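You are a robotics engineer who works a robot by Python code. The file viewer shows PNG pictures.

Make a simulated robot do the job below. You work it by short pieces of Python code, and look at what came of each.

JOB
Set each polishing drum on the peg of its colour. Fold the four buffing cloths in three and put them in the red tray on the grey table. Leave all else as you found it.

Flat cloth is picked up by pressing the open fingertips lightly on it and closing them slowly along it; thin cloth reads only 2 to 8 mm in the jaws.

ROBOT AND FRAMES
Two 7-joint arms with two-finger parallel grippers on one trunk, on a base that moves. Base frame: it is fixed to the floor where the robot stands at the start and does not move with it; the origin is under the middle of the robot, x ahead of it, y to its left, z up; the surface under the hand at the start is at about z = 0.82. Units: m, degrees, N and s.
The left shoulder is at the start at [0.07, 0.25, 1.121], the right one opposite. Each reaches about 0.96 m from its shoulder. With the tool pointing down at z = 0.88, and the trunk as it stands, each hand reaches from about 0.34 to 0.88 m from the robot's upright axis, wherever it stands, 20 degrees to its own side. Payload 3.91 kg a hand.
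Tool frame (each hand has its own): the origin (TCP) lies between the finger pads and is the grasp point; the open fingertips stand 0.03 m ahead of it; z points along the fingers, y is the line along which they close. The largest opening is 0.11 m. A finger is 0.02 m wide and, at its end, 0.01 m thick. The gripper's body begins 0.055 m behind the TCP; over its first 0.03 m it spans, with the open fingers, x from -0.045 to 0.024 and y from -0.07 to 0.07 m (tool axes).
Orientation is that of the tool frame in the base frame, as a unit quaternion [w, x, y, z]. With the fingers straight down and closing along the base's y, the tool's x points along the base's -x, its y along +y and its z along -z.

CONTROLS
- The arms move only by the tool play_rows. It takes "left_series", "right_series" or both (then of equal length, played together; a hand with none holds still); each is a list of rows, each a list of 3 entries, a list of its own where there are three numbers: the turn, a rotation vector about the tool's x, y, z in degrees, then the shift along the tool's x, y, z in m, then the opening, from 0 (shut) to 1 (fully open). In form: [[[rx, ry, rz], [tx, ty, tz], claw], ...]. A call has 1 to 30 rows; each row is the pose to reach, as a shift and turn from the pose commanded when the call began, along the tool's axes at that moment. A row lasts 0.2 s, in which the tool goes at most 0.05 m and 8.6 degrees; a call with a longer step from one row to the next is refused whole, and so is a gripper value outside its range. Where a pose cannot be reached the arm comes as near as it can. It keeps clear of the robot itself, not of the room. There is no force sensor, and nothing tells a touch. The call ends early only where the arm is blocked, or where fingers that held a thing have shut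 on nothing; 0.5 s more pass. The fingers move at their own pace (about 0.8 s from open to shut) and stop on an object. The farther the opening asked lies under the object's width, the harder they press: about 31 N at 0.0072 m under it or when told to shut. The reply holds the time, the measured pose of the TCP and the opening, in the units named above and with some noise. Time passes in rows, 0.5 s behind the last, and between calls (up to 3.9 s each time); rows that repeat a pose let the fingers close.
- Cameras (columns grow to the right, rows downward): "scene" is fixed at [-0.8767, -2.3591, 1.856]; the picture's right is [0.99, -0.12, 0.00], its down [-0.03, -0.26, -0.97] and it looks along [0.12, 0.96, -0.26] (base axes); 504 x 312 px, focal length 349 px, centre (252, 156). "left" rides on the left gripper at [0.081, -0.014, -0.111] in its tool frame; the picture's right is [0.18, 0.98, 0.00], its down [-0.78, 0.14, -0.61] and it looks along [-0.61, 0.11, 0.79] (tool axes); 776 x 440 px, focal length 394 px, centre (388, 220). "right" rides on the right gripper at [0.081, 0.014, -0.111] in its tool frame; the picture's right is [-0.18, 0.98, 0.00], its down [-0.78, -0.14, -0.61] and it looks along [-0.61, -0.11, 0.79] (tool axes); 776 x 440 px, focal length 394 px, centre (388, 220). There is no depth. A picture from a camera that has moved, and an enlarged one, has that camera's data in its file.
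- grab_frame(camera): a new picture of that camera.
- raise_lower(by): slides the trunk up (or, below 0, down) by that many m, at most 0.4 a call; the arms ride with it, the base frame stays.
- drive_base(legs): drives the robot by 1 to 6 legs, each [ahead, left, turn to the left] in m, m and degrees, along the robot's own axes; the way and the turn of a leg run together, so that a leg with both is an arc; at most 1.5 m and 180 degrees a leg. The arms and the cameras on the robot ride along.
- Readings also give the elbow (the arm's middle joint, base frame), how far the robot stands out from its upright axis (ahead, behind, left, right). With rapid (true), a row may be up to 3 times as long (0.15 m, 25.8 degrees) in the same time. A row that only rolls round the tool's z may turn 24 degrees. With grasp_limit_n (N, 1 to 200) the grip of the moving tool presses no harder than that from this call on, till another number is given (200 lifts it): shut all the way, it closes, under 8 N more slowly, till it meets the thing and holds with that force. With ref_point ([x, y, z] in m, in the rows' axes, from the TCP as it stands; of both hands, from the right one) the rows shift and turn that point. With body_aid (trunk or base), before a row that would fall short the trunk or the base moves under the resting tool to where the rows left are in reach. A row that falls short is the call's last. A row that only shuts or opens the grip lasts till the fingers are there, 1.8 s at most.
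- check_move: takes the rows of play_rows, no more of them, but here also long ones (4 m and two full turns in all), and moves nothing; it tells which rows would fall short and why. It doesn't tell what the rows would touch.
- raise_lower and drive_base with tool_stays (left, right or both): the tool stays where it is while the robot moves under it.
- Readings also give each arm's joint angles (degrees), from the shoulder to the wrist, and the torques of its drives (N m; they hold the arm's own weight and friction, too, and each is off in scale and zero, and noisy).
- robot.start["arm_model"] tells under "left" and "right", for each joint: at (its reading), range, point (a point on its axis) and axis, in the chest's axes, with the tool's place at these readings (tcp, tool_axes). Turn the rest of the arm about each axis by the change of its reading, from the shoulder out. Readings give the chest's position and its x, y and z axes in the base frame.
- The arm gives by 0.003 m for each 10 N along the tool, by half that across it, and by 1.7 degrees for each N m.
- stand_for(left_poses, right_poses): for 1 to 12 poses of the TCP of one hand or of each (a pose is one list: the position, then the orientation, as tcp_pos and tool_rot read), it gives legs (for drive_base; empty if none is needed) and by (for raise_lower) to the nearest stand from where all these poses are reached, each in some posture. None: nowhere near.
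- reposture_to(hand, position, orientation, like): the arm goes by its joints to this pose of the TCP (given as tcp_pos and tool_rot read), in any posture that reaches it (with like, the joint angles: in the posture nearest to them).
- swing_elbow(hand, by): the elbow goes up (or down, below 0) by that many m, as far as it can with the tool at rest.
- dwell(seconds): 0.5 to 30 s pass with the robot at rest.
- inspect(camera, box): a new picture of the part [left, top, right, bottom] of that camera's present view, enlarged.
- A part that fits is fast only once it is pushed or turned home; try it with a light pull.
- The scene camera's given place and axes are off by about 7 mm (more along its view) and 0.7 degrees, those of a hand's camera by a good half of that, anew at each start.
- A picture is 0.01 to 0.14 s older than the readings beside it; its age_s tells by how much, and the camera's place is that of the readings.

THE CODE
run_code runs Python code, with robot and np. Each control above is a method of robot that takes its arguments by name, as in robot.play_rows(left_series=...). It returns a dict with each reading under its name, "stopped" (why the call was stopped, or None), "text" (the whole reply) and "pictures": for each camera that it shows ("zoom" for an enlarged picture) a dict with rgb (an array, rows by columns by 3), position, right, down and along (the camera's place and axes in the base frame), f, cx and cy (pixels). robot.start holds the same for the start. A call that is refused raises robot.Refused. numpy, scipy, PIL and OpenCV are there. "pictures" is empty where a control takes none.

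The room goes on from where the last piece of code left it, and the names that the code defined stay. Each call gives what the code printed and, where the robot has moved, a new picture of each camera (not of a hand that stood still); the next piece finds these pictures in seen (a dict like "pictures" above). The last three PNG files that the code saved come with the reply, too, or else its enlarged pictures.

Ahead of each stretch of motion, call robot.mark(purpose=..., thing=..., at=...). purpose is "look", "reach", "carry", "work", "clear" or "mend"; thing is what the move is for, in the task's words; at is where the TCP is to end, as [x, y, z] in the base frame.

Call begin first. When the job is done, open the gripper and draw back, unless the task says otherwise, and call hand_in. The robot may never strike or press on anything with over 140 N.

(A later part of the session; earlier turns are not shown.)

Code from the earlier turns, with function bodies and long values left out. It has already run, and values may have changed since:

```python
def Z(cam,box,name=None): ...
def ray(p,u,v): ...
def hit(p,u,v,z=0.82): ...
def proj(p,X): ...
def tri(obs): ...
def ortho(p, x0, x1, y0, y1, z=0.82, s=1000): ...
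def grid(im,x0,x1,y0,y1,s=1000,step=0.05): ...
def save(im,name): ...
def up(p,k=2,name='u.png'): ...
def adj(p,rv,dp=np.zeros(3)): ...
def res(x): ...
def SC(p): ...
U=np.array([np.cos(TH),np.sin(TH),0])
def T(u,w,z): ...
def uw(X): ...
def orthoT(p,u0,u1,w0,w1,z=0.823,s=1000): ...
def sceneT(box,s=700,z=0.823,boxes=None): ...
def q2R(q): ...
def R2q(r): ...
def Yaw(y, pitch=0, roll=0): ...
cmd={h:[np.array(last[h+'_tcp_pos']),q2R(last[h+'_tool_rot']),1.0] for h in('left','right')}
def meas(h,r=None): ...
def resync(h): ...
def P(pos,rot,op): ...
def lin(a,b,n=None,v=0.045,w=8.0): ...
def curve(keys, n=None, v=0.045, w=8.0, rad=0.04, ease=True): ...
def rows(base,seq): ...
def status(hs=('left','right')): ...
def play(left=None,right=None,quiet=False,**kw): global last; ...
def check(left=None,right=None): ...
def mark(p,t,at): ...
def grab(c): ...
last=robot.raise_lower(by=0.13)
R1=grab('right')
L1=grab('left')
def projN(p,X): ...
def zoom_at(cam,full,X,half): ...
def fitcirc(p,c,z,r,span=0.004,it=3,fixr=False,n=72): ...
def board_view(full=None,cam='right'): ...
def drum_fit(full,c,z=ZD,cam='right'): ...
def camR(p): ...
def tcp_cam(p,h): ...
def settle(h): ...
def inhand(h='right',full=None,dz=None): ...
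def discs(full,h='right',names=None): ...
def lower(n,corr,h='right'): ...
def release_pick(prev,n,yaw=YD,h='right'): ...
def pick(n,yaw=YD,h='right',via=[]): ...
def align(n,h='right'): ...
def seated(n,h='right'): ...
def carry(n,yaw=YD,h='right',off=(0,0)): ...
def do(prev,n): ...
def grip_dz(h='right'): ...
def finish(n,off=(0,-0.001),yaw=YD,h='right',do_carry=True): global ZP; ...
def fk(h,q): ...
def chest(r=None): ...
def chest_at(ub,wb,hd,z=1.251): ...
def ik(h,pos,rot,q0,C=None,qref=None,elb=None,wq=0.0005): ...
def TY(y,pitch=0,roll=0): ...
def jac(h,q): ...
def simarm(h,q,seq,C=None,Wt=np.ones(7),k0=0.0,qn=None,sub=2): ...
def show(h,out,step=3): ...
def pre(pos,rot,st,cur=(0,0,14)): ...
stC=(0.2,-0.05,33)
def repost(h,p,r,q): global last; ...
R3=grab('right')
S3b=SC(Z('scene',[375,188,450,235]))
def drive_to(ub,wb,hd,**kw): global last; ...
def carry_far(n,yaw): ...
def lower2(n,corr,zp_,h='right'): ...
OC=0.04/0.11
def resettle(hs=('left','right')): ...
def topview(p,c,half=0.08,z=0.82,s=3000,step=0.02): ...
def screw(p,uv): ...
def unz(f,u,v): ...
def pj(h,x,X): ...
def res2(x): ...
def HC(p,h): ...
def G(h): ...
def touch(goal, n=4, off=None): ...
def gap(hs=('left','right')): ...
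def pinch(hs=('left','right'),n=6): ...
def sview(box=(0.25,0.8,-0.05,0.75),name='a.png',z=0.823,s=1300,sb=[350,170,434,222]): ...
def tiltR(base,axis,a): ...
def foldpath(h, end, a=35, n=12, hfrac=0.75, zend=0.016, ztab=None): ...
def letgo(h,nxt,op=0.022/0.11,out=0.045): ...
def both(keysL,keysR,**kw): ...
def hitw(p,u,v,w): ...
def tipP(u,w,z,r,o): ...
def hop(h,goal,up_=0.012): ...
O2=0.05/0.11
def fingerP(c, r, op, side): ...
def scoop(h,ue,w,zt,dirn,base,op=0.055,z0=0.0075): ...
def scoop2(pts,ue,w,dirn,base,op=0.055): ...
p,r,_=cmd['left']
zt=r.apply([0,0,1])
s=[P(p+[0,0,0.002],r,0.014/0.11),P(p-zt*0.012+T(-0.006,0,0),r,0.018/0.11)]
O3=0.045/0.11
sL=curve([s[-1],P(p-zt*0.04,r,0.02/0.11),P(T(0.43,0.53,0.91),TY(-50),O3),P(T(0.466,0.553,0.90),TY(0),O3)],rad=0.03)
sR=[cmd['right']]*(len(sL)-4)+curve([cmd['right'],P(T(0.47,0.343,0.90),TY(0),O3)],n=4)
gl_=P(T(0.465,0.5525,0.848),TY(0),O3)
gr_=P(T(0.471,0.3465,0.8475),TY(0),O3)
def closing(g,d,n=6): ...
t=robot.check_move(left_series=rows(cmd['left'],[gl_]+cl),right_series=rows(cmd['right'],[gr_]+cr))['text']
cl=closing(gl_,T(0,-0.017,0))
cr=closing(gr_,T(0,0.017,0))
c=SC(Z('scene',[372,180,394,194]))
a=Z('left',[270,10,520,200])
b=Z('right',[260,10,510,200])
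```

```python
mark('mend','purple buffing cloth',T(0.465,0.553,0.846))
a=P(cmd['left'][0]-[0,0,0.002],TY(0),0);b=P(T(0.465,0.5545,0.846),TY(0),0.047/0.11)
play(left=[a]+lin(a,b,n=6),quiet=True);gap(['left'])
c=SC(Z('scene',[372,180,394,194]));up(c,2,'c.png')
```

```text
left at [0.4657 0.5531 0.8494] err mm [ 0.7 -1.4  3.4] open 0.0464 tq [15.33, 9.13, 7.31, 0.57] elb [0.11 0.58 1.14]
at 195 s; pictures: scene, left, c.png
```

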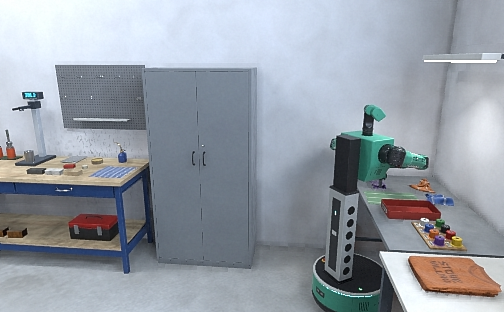

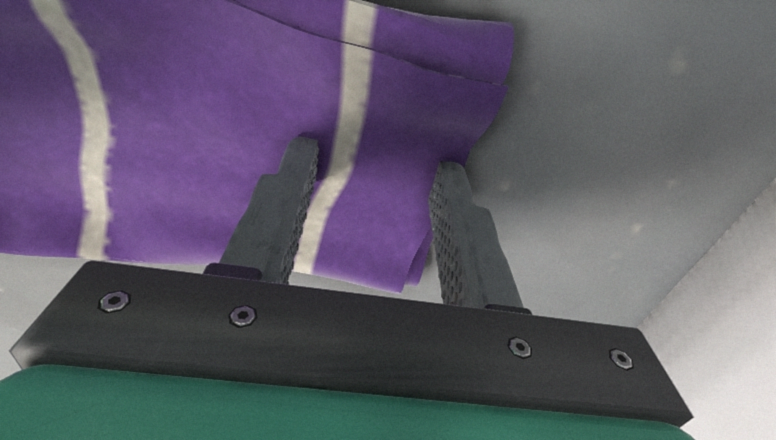

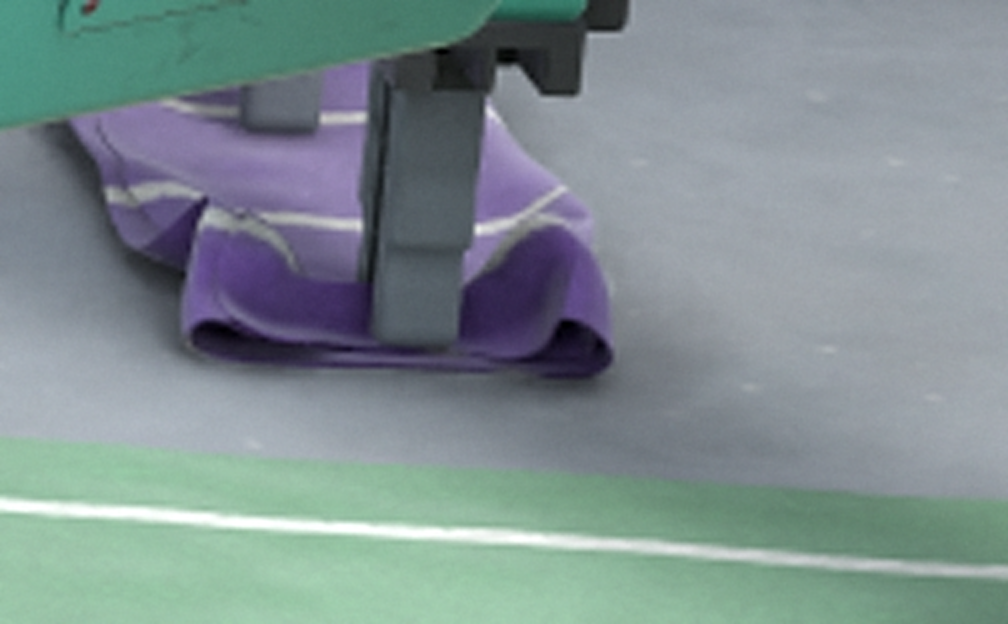

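```python
g0=P(T(0.465,0.5535,0.8455),TY(0),0.047/0.11)
mark('reach','purple buffing cloth',T(0.465,0.54,0.846))
play(left=closing(g0,T(0,-0.013,0),n=7),quiet=True);gap()
c=SC(Z('scene',[372,180,394,194]));up(c,2,'c.png')
```

```text
left at [0.4658 0.5418 0.8496] err mm [0.8 1.3 4.1] open 0.0022 tq [12.71, 5.77, 6.05, 2.9] elb [0.11 0.58 1.13]
right at [0.4708 0.3637 0.8508] err mm [-0.2  0.2  3.3] open 0.0067 tq [27.9, -2.03, 4.82, 1.2] elb [0.66 0.06 1.14]
at 197 s; pictures: scene, left, c.png
```

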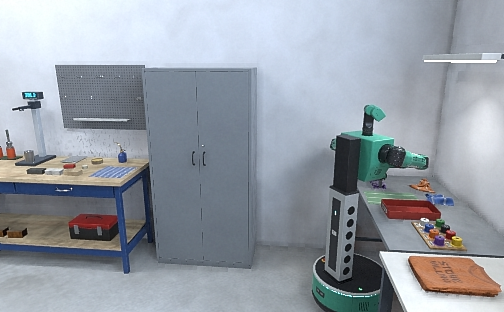

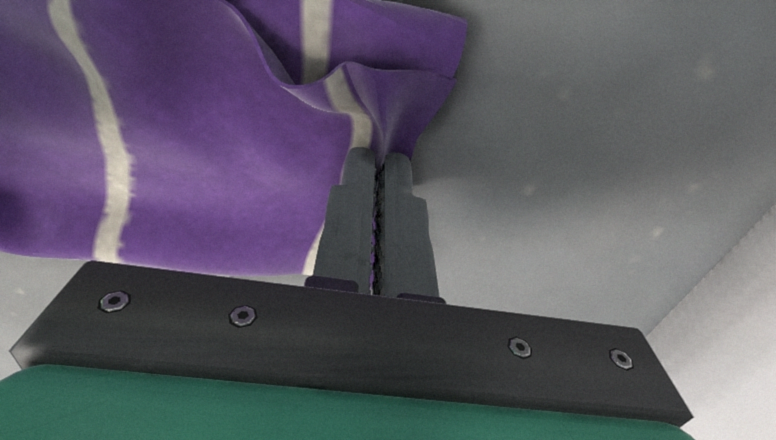

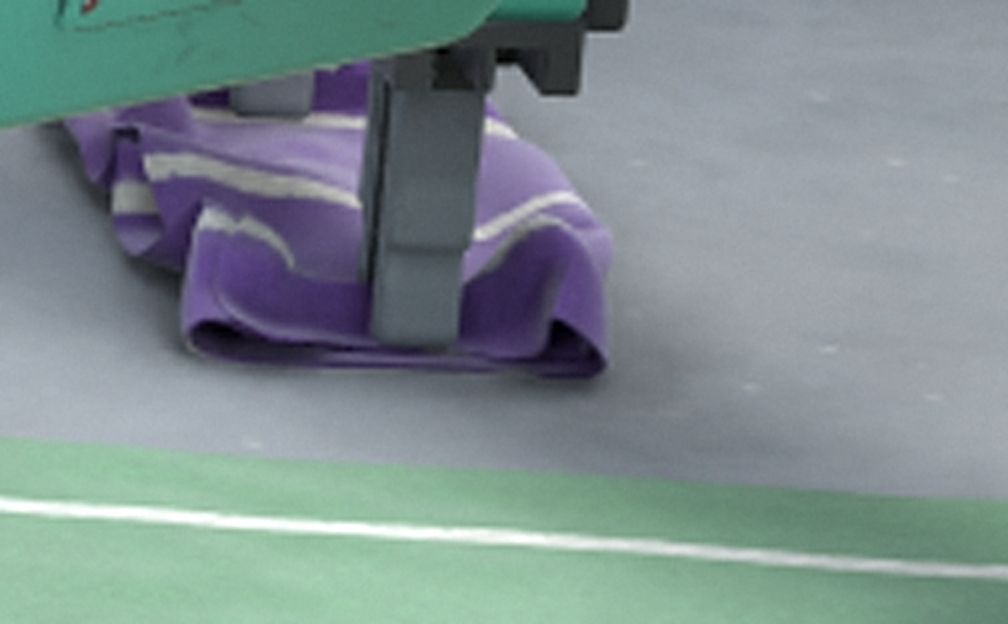

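```python
mark('mend','purple buffing cloth',T(0.465,0.545,0.846))
a=P(cmd['left'][0]+[0,0,0.001],TY(0),0);b=P(T(0.465,0.5545,0.8465),TY(0),0.047/0.11)
rt=tiltR(TY(0),U,1.5);print('inner finger dz',(rt.apply([0,-0.03,0]))[2])
g0=P(T(0.468,0.5455,0.8458),rt,0.062/0.11)
s=lin(a,b,n=6)+[P(b[0]+[0,0,0.012],b[1],b[2]),P(g0[0]+[0,0,0.014],rt,g0[2]),P(g0[0]+[0,0,0.006],rt,g0[2]),g0]
play(left=s,quiet=True);gap(['left'])
a=Z('left',[250,10,540,200]);save(a['rgb'],'a.png')
play(left=closing(g0,T(0,-0.016,0),n=8),quiet=True);gap()
c=SC(Z('scene',[372,180,394,194]));up(c,2,'c.png')
```

```text
inner finger dz -0.0007853084492361949
left at [0.4678 0.5459 0.8496] err mm [-0.2  0.4  3.8] open 0.0619 tq [13.67, 6.65, 6.25, 2.28] elb [0.11 0.58 1.14]
left at [0.4687 0.5303 0.8496] err mm [0.7 0.8 3.8] open 0.0108 tq [13.86, 6.5, 6.29, 3.34] elb [0.11 0.58 1.13]
right at [0.4707 0.3638 0.8508] err mm [-0.3  0.3  3.3] open 0.0067 tq [27.38, -2.71, 5.59, 0.86] elb [0.66 0.06 1.14]
at 202 s; pictures: scene, left, a.png, c.png
```

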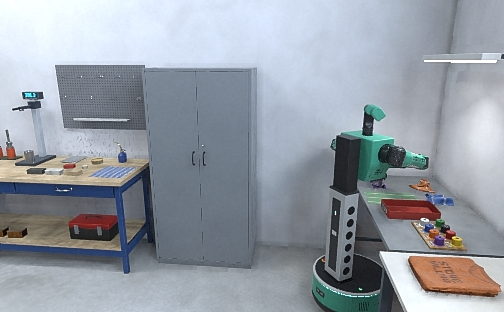

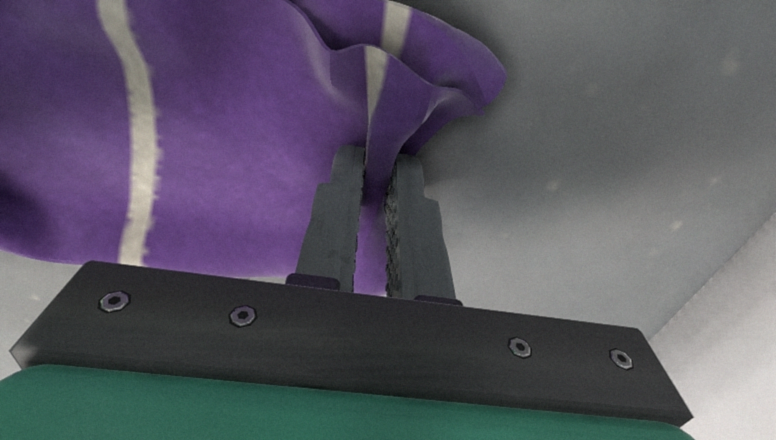

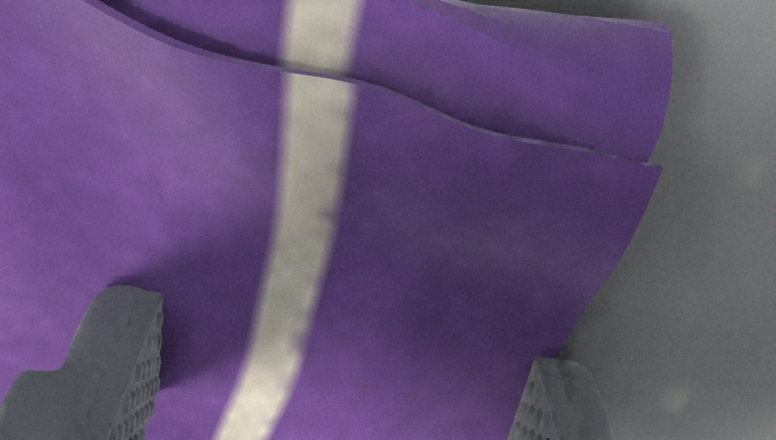

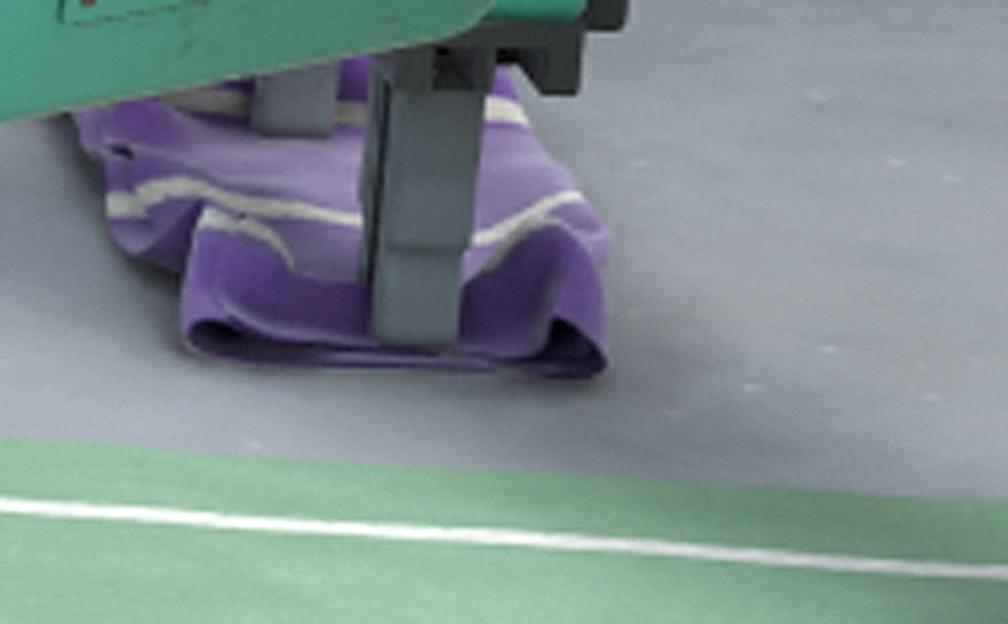

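```python
mark('carry','purple buffing cloth',T(0.476,-0.14,0.853))
a,b=both([cmd['left'],P(T(0.468,0.532,0.975),TY(0),0)],[cmd['right'],P(T(0.471,0.362,0.975),TY(0),0)],v=0.03)
assert play(left=a,right=b)
c=SC(Z('scene',[362,160,410,195]));up(c,2,'c.png')
R3c=HC(R3,'right');R1c=HC(R1,'right')
for nm,obs in dict(farleft=[(S3b,720/2,168/2),(R3c,254,176),(HC(L1,'left'),183,116)],farright=[(S3b,884/2,330/2),(R3c,44,204),(R1c,443,220)]).items():
    X,e=tri(obs);print(nm,uw(X),e)
print([np.round(uw(hit(S3b,u_/2,v_/2,0.88)),3) for u_,v_ in[(94,147),(720,168),(884,330),(190,303)]],[np.round(uw(hit(S3b,u_/2,v_/2,0.822)),3) for u_,v_ in[(180,402),(872,436)]])
box=(0.35,0.8,-0.3,0.05)
save(np.concatenate([grid(orthoT(p_,*box,s=1300,z=0.878),*box,s=1300) for p_ in(S3b,R3c,R1c)],1),'a.png')
```

```text
left pos [0.5835 0.4032 0.9764] uw [0.4686 0.5324 0.9764] err mm [0.7 0.2 1.4] rot err [-0.45  0.06 -0.01] open 0.0103 q [68.4, 61.2, -75.2, 108.3, 79.1, -88.9, 12.8] elb [0.241, 0.5501, 1.179]
right pos [0.544  0.2367 0.9762] uw [0.4706 0.3613 0.9762] err mm [-0.6 -0.6  1.2] rot err [ 0.34 -0.04  0.11] open 0.0061 q [84.0, -7.9, -96.3, 86.9, -96.1, 83.9, -51.6] elb [0.675, -0.111, 1.2079]
farleft [ 0.71419957 -0.03009161  0.87922221] [array([-2.8,  1.2]), array([ 1.8, -3.2]), array([-4.3,  4.3])]
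farright [ 0.71926757 -0.2441064   0.87981151] [array([0.1, 2.4]), array([-2.2,  4.8]), array([ 2.1, -2. ])]
[array([ 0.388, -0.034,  0.88 ]), array([ 0.718, -0.029,  0.88 ]), array([ 0.721, -0.239,  0.88 ]), array([ 0.386, -0.242,  0.88 ])] [array([ 0.388, -0.235,  0.822]), array([ 0.723, -0.238,  0.822])]
at 203 s; pictures: scene, right, left, c.png, a.png
```

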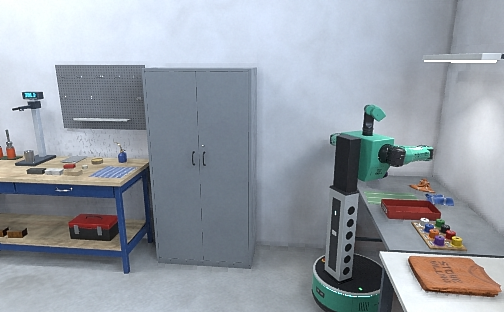

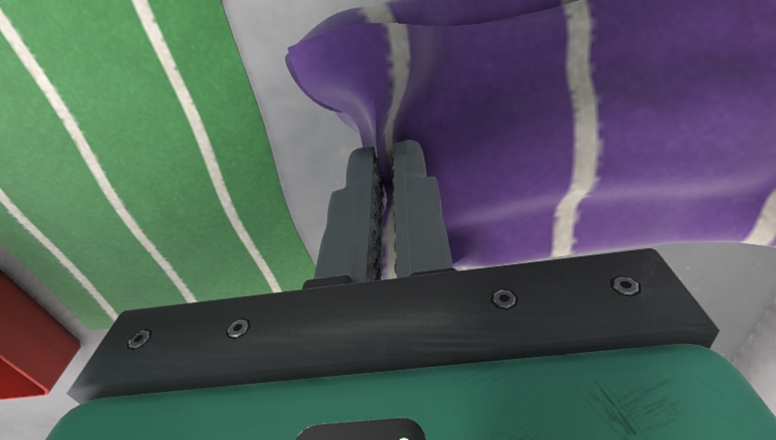

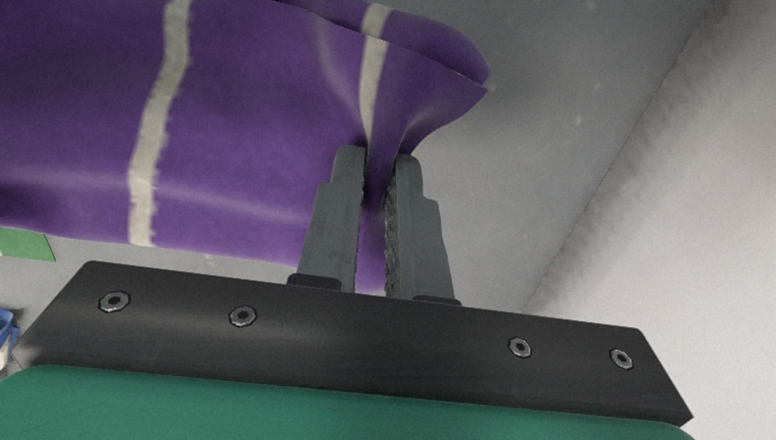

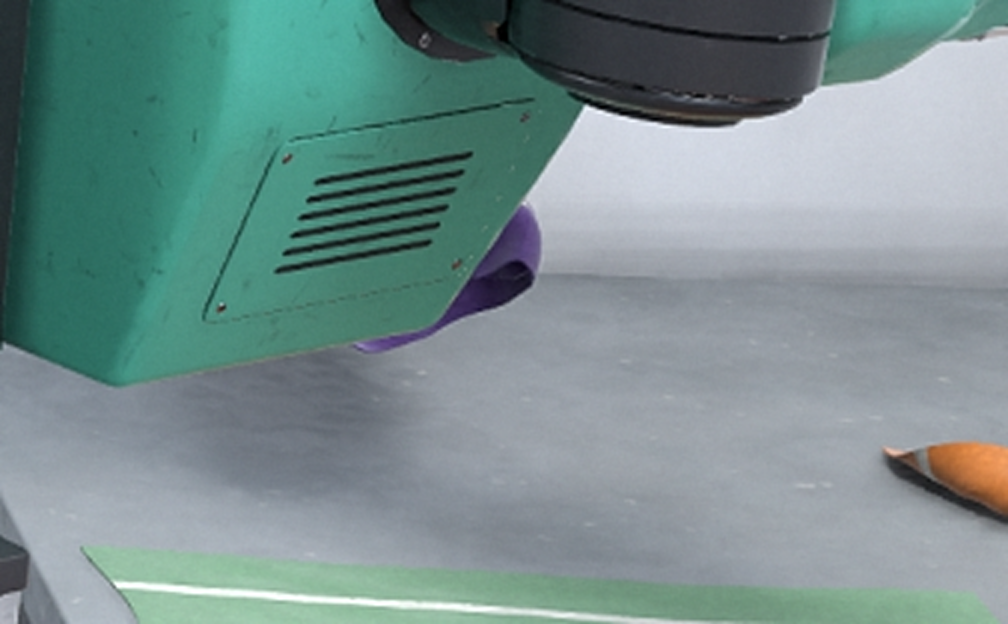

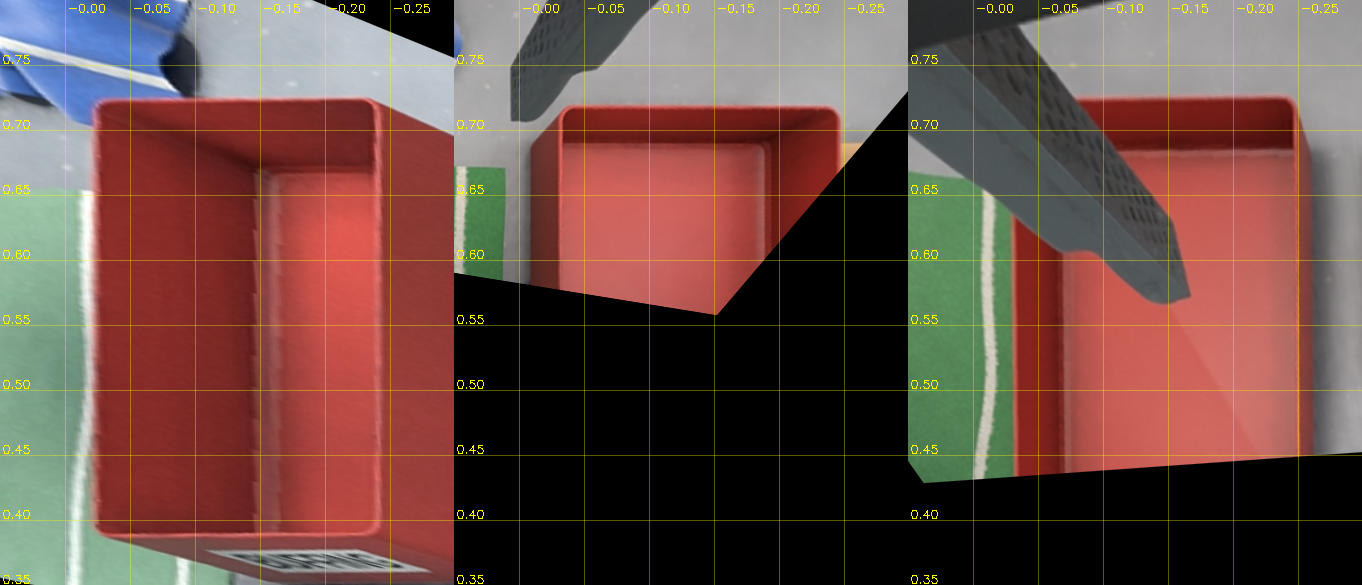

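```python
def pairpath(cen0,cen1,ang0,ang1,sep,z0,z1,n,RL=None,RR=None,ops=(0,0)):
    # both hands as one rigid pair; ang 0: left hand on the +w side
    L=[];Rr=[]
    for t in np.arange(1,n+1)/n:
        s_=0.35*t+0.65*(1-np.cos(np.pi*t))/2
        c_=np.array(cen0)*(1-s_)+np.array(cen1)*s_;a_=ang0+(ang1-ang0)*s_;z_=z0+(z1-z0)*s_
        d=np.array([-np.sin(np.radians(a_)),np.cos(np.radians(a_))])*sep/2
        L.append(P(T(*(c_+d),z_),TY(a_),ops[0]));Rr.append(P(T(*(c_-d),z_),TY(a_),ops[1]))
    return L,Rr
stA=(-0.01,-0.01,0);CA=chest_at(*stA)
pL,rL=pre(cmd['left'][0],cmd['left'][1],stC,cur=stA);pR,rR=pre(cmd['right'][0],cmd['right'][1],stC,cur=stA)
print(uw(pL),uw(pR))
cen=(uw(pL)[:2]+uw(pR)[:2])/2
L_,R_=pairpath(cen,(0.555,-0.138),-33,-90,0.17,0.975,0.975,14)
L_+=lin(L_[-1],P(L_[-1][0]-[0,0,0.12],L_[-1][1],0));R_+=lin(R_[-1],P(R_[-1][0]-[0,0,0.12],R_[-1][1],0))
show('left',simarm('left',last['left_joint angles'],L_,CA),4);show('right',simarm('right',last['right_joint angles'],R_,CA),4)
mark('carry','purple buffing cloth',T(0.47,-0.138,0.853))
drive_to(*stA)
c=SC(Z('scene',[362,160,432,205]));up(c,2,'c.png')
```

```text
[0.53174363 0.33214301 0.975     ] [0.44167101 0.1879351  0.975     ]
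  l 0 [ 69  58 -76 106  78 -89  12] elb [0.27 0.57 1.17] err 0.0
  l 4 [ 72  41 -78 100  76 -92   6] elb [0.36 0.49 1.16] err 0.0
  l 8 [ 75  16 -81  81  75 -92  -9] elb [0.43 0.33 1.16] err 0.0
  l 12 [ 78  -4 -83  59  76 -90 -26] elb [0.45 0.19 1.17] err 0.0
  l 16 [ 69 -10 -88  45  71 -80 -34] elb [0.42 0.15 1.12] err 0.0
  l 16 [ 69 -10 -88  45  71 -80 -34] elb [0.42 0.15 1.12] err 0.0
  r 0 [ 84  -7 -97  87 -96  84 -51] elb [ 0.45 -0.19  1.21] err 0.0
  r 4 [ 84   7 -97 101 -97  84 -35] elb [ 0.45 -0.28  1.21] err 0.0
  r 8 [ 84  25 -97 113 -99  83 -19] elb [ 0.43 -0.41  1.21] err 0.0
  r 12 [ 84  37 -97 116 -99  83 -12] elb [ 0.38 -0.48  1.22] err 0.0
  r 16 [  74   36 -103  109 -110   73  -12] elb [ 0.38 -0.48  1.16] err 0.0
  r 16 [  74   36 -103  109 -110   73  -12] elb [ 0.38 -0.48  1.16] err 0.0
stopped None base [-0.01  -0.011] -0.09999999999999964
left pos [0.5979 0.1903 0.9771] uw [0.5341 0.3293 0.9771] err mm [ 0.7 -0.1  1.4] rot err [-0.12  0.04 -0.06] open 0.0103 q [68.5, 61.2, -75.2, 108.4, 78.9, -89.2, 12.9] elb [0.392, 0.5001, 1.179]
right pos [0.4738 0.0729 0.9759] uw [0.4421 0.1854 0.9759] err mm [-0.7  0.2  0.6] rot err [-0.02  0.03 -0.03] open 0.0061 q [83.9, -8.0, -96.3, 86.9, -96.2, 83.9, -51.6] elb [0.394, -0.29, 1.2069]
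at 206 s; pictures: scene, right, left, c.png
```

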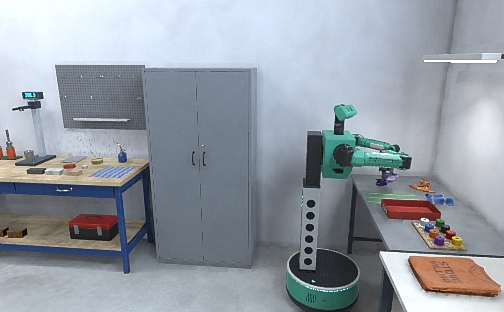

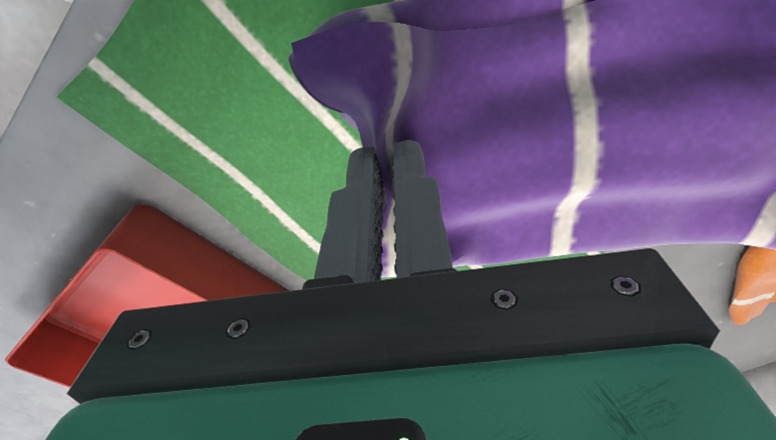

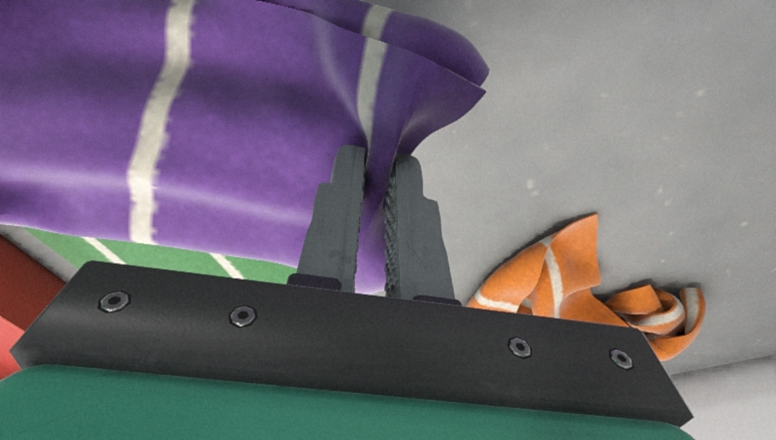

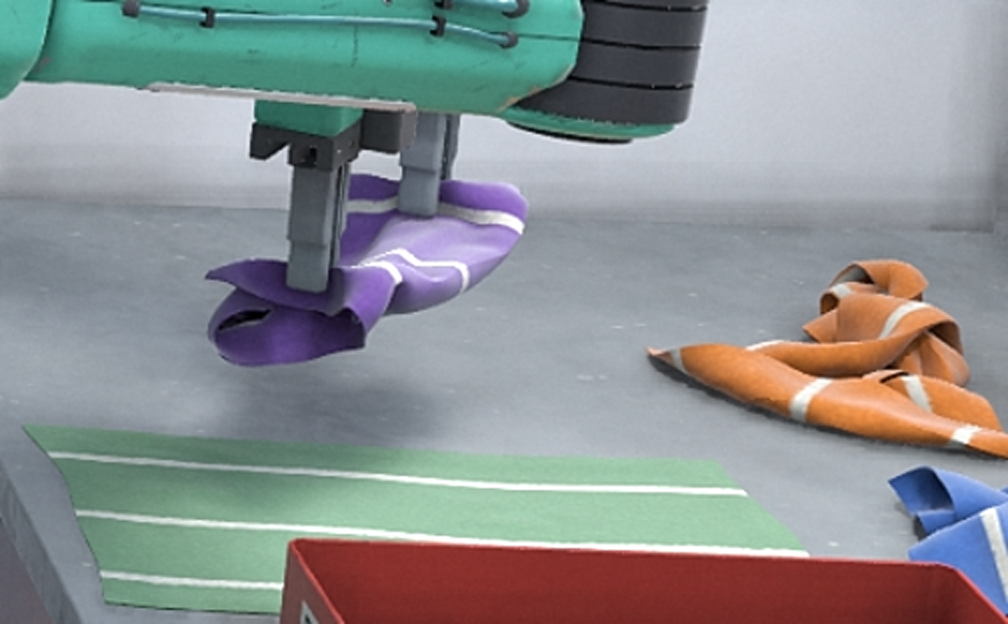

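```python
cen=(uw(cmd['left'][0])[:2]+uw(cmd['right'][0])[:2])/2
L_,R_=pairpath(cen,(0.55,-0.138),-33,-90,0.171,0.977,0.985,14)
L_+=lin(L_[-1],P(L_[-1][0]-[0,0,0.08],L_[-1][1],0),n=3);R_+=lin(R_[-1],P(R_[-1][0]-[0,0,0.08],R_[-1][1],0),n=3)
def chk(left=None,right=None):
    a={h+'_series':rows(cmd[h],s[:30]) for h,s in(('left',left),('right',right)) if s}
    t=robot.check_move(**a)['text']
    if not t.startswith('every'):print(t)
    return t.startswith('every')
if chk(L_,R_):
    play(left=L_,right=R_);c=SC(Z('scene',[380,180,445,225]));up(c,2,'c.png')
```

```text
left pos [ 0.5826 -0.2896  0.9059] uw [ 0.6354 -0.1401  0.9059] err mm [-0.6 -2.   0.9] rot err [0.   0.   0.03] open 0.009 q [73.0, -5.9, -86.1, 55.9, 72.6, -85.0, -27.9] elb [0.4709, 0.066, 1.137]
right pos [ 0.4168 -0.2487  0.9053] uw [ 0.4646 -0.1405  0.9053] err mm [-0.5 -2.4  0.3] rot err [-0.14  0.18  0.03] open 0.0059 q [77.5, 37.9, -100.2, 115.7, -107.1, 78.8, -9.6] elb [0.25, -0.569, 1.1771]
at 210 s; pictures: scene, right, left, c.png
```

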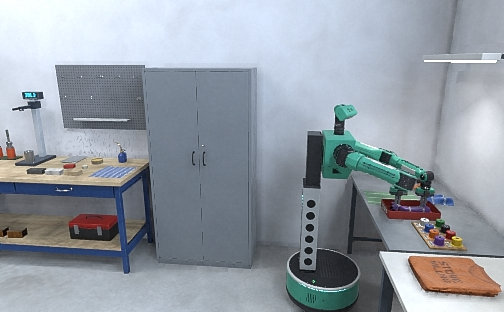

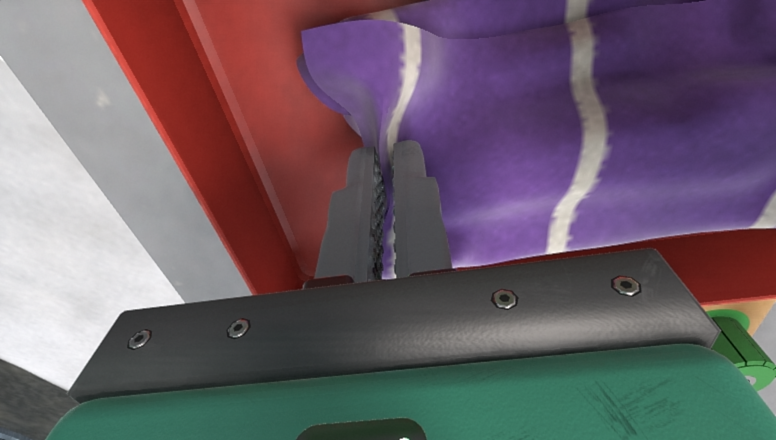

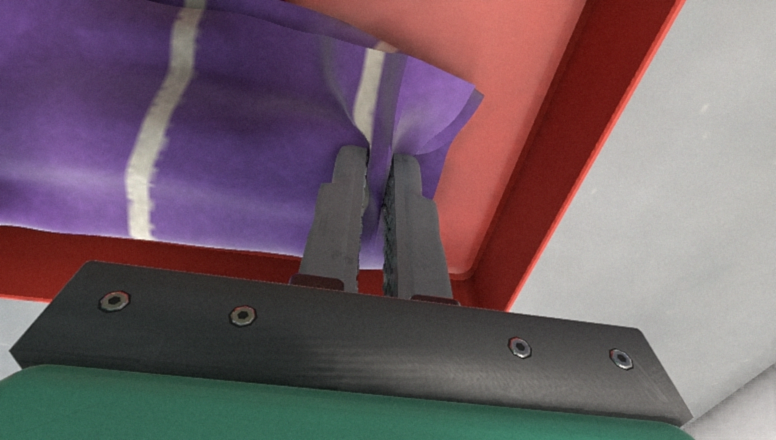

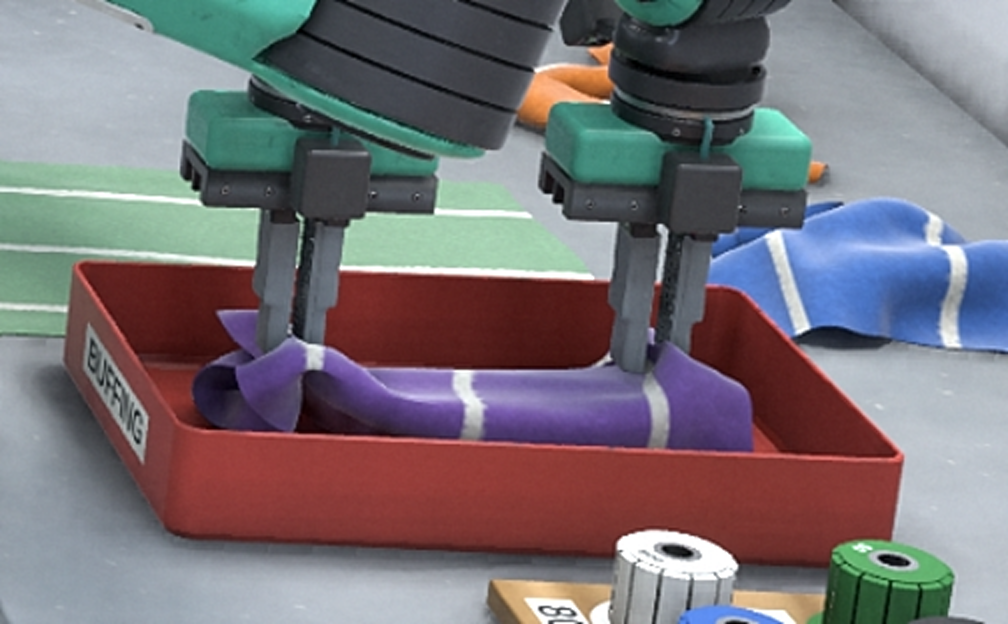

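```python
resettle()
L_=lin(cmd['left'],P(T(0.638,-0.138,0.858),TY(-90),0),n=5);R_=lin(cmd['right'],P(T(0.467,-0.138,0.858),TY(-90),0),n=5)
play(left=L_,right=R_,quiet=True);gap();c=SC(Z('scene',[380,180,445,225]));up(c,2,'c.png')
```

```text
left settled err mm [-1.3 -0.9 -0.3] rot [ 0.01 -0.12  0.14]
right settled err mm [ 0.4 -1.8 -1.4] rot [-0.14  0.1  -0.01]
left at [ 0.6384 -0.1396  0.8579] err mm [ 0.4 -1.6 -0.1] open 0.009 tq [27.19, -1.47, 7.42, 2.01] elb [0.43 0.16 1.12]
right at [ 0.4676 -0.1387  0.8587] err mm [ 0.6 -0.7  0.7] open 0.0061 tq [27.18, 1.3, 6.18, 3.39] elb [ 0.38 -0.48  1.16]
at 211 s; pictures: scene, right, left, c.png
```

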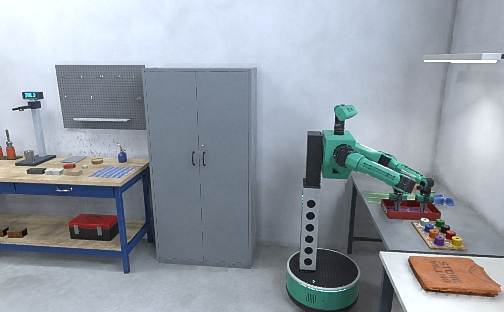

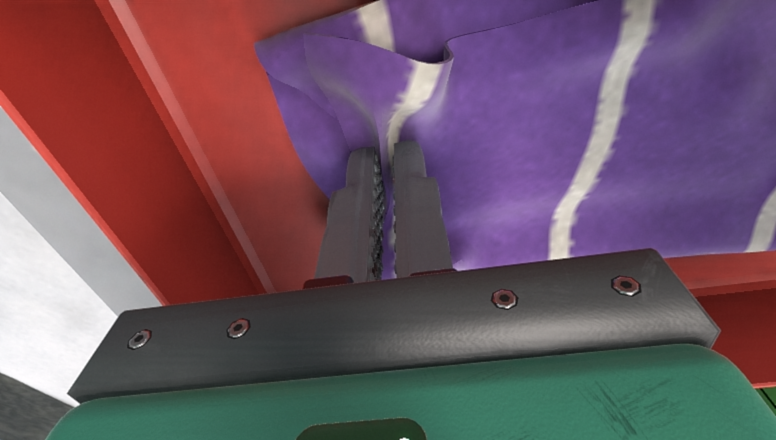

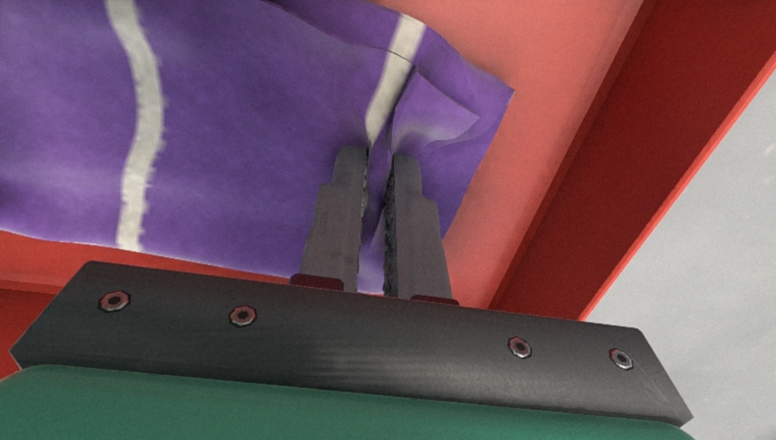

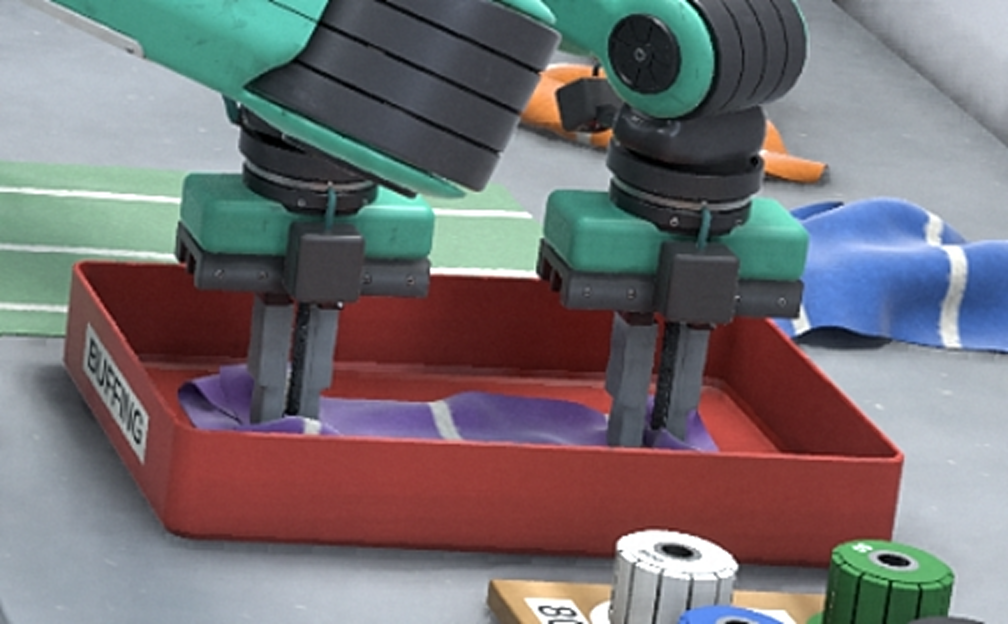

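```python
play(left=[P(T(0.638,-0.138,0.8535),TY(-90),0)],right=[P(T(0.467,-0.138,0.855),TY(-90),0)],quiet=True);g_=gap()
dz_={h:(0 if g_[h]>0.001 else -0.002) for h in g_}
mark('clear','purple buffing cloth',T(0.449,-0.138,0.855))
aL=P(cmd['left'][0]+[0,0,dz_['left']],TY(-90),0.008/0.11);aR=P(cmd['right'][0]+[0,0,dz_['right']],TY(-90),0.005/0.11)
play(left=lin(aL,P(aL[0]+T(0.019,0,0),TY(-90),0.056/0.11),n=6),right=lin(aR,P(aR[0]+T(-0.017,0,0),TY(-90),0.044/0.11),n=6),quiet=True);gap()
```

```text
left at [ 0.6383 -0.1391  0.8551] err mm [ 0.3 -1.1  1.6] open 0.0092 tq [25.03, -1.42, 6.47, 1.88] elb [0.43 0.16 1.11]
right at [ 0.4674 -0.1388  0.8564] err mm [ 0.4 -0.8  1.4] open 0.0061 tq [26.88, -0.04, 5.79, 3.14] elb [ 0.38 -0.48  1.16]
left at [ 0.658  -0.138   0.8537] err mm [1.  0.  0.2] open 0.0562 tq [25.71, -2.69, 5.76, 2.81] elb [0.43 0.15 1.12]
right at [ 0.4496 -0.1371  0.855 ] err mm [-0.4  0.9  0. ] open 0.0437 tq [28.39, 0.82, 6.47, 2.51] elb [ 0.38 -0.49  1.15]
at 215 s; pictures: scene, right, left
```

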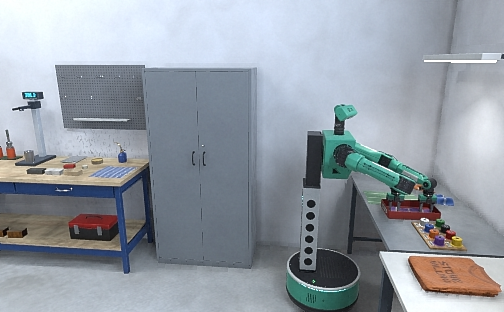

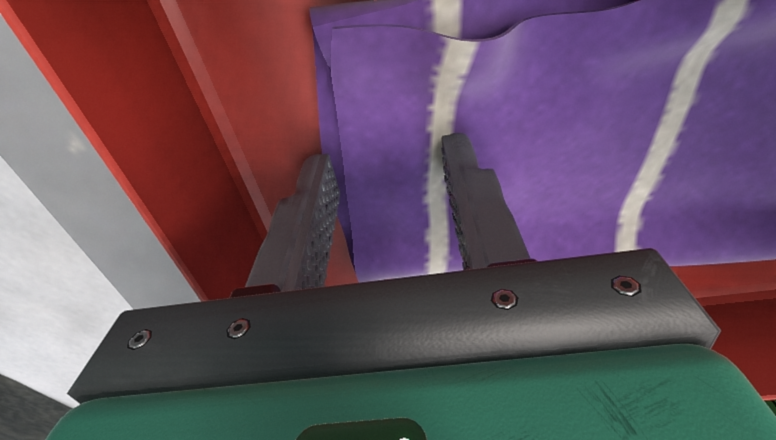

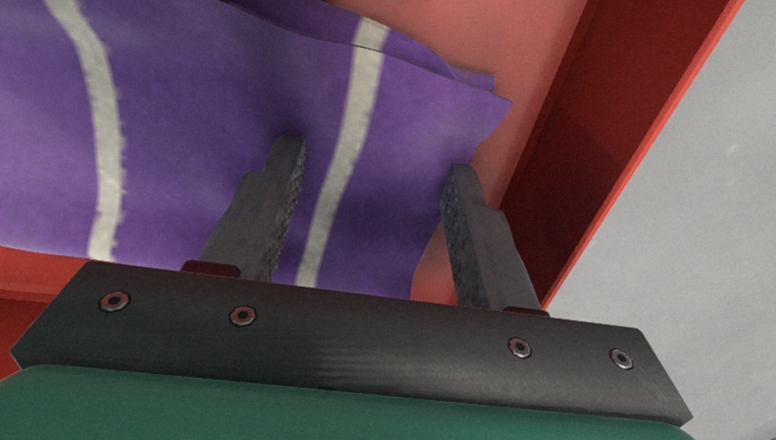

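```python
mark('clear','purple buffing cloth',T(0.45,-0.138,0.96))
a,b=both([cmd['left'],P(cmd['left'][0]+[0,0,0.075],TY(-90),0.5),P(T(0.66,-0.06,0.975),TY(-90),OC)],[cmd['right'],P(cmd['right'][0]+[0,0,0.075],TY(-90),0.4),P(T(0.46,-0.12,0.975),TY(-90),OC)],ease=False,rad=0.03)
play(left=a,right=b,quiet=True)
gl=G('left');gr=G('right');box=(0.36,0.76,-0.28,0.02)
save(np.concatenate([grid(orthoT(p_,*box,s=1500,z=0.83),*box,s=1500) for p_ in(gl,gr)],1),'a.png')
mark('reach','green buffing cloth',T(0.672,0.01,0.846))
kL=[cmd['left'],P(T(0.668,0.22,0.96),TY(-90),OC),P(T(0.672,0.243,0.895),TY(-90),OC)]
kR=[cmd['right'],P(T(0.50,-0.04,0.975),TY(-90),OC),P(T(0.655,0.01,0.95),TY(-90),OC),P(T(0.670,0.012,0.895),TY(-90),OC)]
a=curve(kL,n=9);b=curve(kR,n=12);a+=[a[-1]]*3
if chk(a,b):
    play(left=a,right=b);V=resettle();V={h:HC(V[h],h) for h in V}
    save(np.concatenate([topview(V['left'],(0.67,0.24),z=0.819),topview(V['right'],(0.67,0.01),z=0.819)],1),'b.png')
    sview(name='c.png')
```

```text
left pos [0.7132 0.073  0.8966] uw [0.6744 0.2434 0.8966] err mm [ 2.4 -0.2  1.6] rot err [-0.16  0.02 -0.13] open 0.0401 q [70.6, 36.9, -82.3, 76.9, 75.8, -82.2, -50.2] elb [0.477, 0.3579, 1.1439]
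right pos [ 0.6523 -0.1492  0.8965] uw [0.669  0.013  0.8965] err mm [-0.7  1.2  1.5] rot err [-0.02 -0.16  0.03] open 0.0398 q [78.0, 5.8, -95.6, 62.1, -97.9, 78.2, -32.5] elb [0.3699, -0.3841, 1.1661]
left settled err mm [ 1.8  0.2 -0. ] rot [-0.14 -0.07 -0.06]
right settled err mm [0.3 1.  0.8] rot [ 0.01 -0.13  0.  ]
at 220 s; pictures: scene, right, left, a.png, b.png, c.png
```

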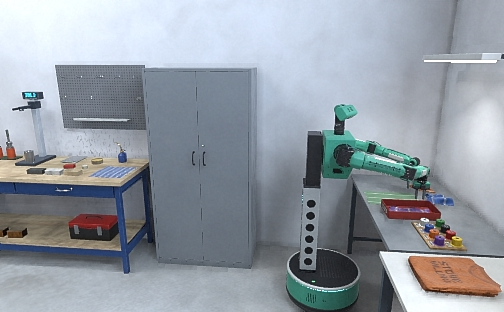

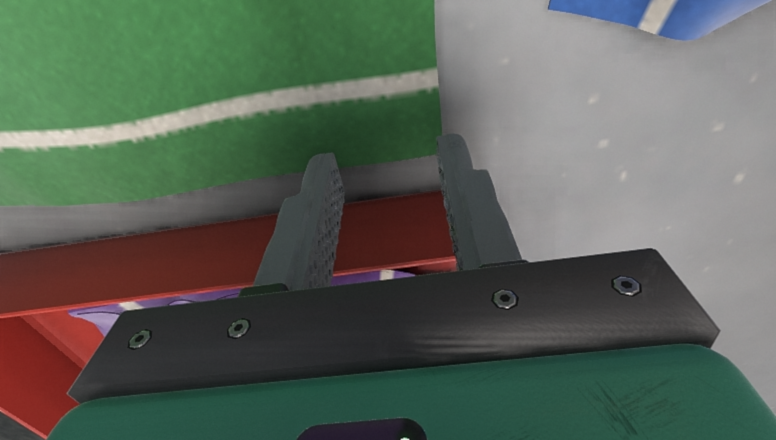

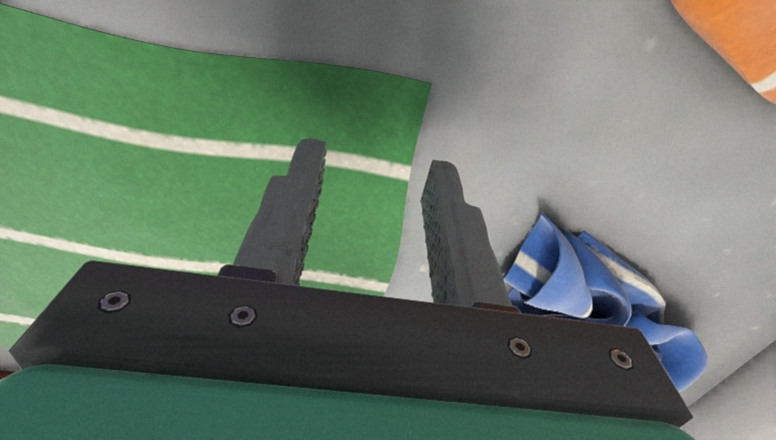

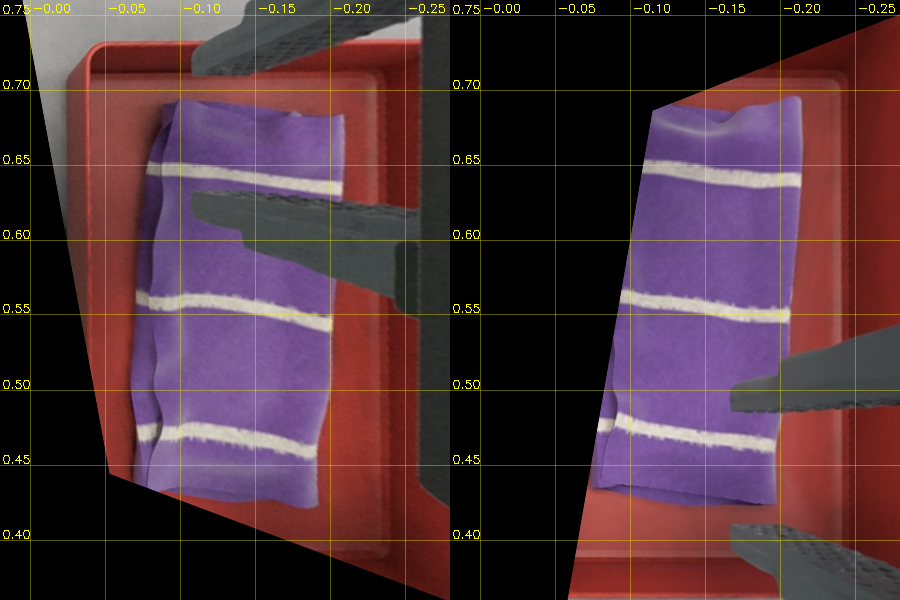

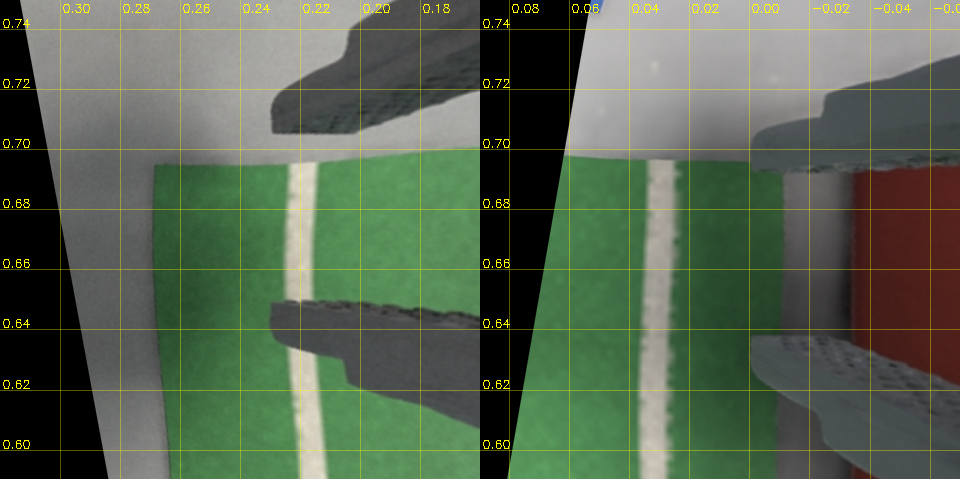

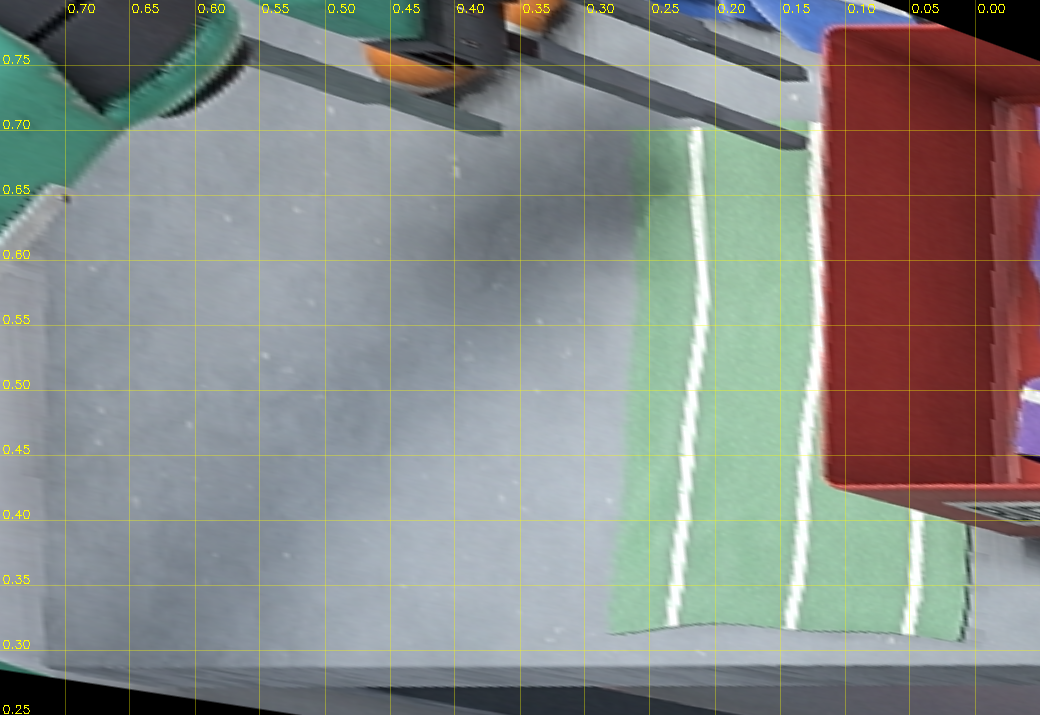

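```python
def press_pinch(goal,minp=0.0013):
    g_=touch(goal)
    if min(g_.values())<minp:
        play(**{h:[P(cmd[h][0]-[0,0,max(0,0.0024-g_[h]) if g_[h]<minp else 0],cmd[h][1],cmd[h][2])] for h in goal},quiet=True);g_=gap(goal.keys())
    assert min(g_.values())>0.0009
    zt={h:cmd[h][0][2]+g_[h]-0.03 for h in goal}
    pinch(list(goal));assert min(last[h+'_opening'] for h in goal)>0.0012
    return zt
def fold(endL,endR,zt,zend=0.009):
    sR=foldpath('right',endR,a=0,n=10,zend=zend,ztab=zt['right']);sL=foldpath('left',endL,a=0,n=10,zend=zend,ztab=zt['left'])
    mark('work',CL,sR[-1][0]);assert chk(sL,sR);assert play(left=sL,right=sR,quiet=True)
    grab('left')
    play(left=[P(sL[-1][0],sL[-1][1],O2)],right=[P(sR[-1][0],sR[-1][1],O2)],quiet=True);gap()
CL='green buffing cloth'
mark('reach',CL,T(0.671,0.012,0.846))
zt=press_pinch({'left':P(T(0.670,0.246,0.8458),TY(-90),OC),'right':P(T(0.671,0.012,0.847),TY(-90),OC)});print(zt)
fold((0.505,0.247),(0.504,0.014),zt)
c=SC(Z('scene',[372,180,412,205]));up(c,2,'c.png')
```

```text
left at [0.6695 0.2455 0.8477] err mm [-0.5 -0.5  1.9] open 0.0401 tq [22.71, 3.28, 7.38, 2.24] elb [0.37 0.46 1.12]
right at [0.6707 0.0121 0.8482] err mm [-0.3  0.1  1.2] open 0.0398 tq [37.35, -0.9, 5.45, 1.06] elb [ 0.45 -0.27  1.14]
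left at [0.6695 0.2455 0.8477] err mm [-0.5 -0.5  1.9] open 0.0401 tq [22.43, 2.74, 7.6, 2.15] elb [0.37 0.46 1.12]
right at [0.6711 0.0122 0.848 ] err mm [0.1 0.2 2.2] open 0.0398 tq [35.21, -1.27, 4.93, 0.26] elb [ 0.45 -0.27  1.14]
left at [0.6699 0.2453 0.8477] err mm [-0.1 -0.7  1.9] open 0.0023 tq [22.44, 4.03, 7.25, 2.19] elb [0.37 0.46 1.12]
right at [0.6708 0.0125 0.8481] err mm [-0.2  0.5  2.3] open 0.0023 tq [35.75, -0.87, 5.07, 0.76] elb [ 0.45 -0.27  1.14]
{'left': np.float64(0.8177346221377068), 'right': np.float64(0.8180478634481976)}
left at [0.5049 0.2469 0.8569] err mm [-0.1 -0.1  0.2] open 0.0497 tq [17.91, 5.28, 8.93, 3.07] elb [0.29 0.54 1.13]
right at [0.5039 0.0139 0.8572] err mm [-0.1 -0.1  0.1] open 0.05 tq [33.28, -1.38, 7.37, 1.33] elb [ 0.44 -0.34  1.14]
at 228 s; pictures: scene, right, left, c.png
```

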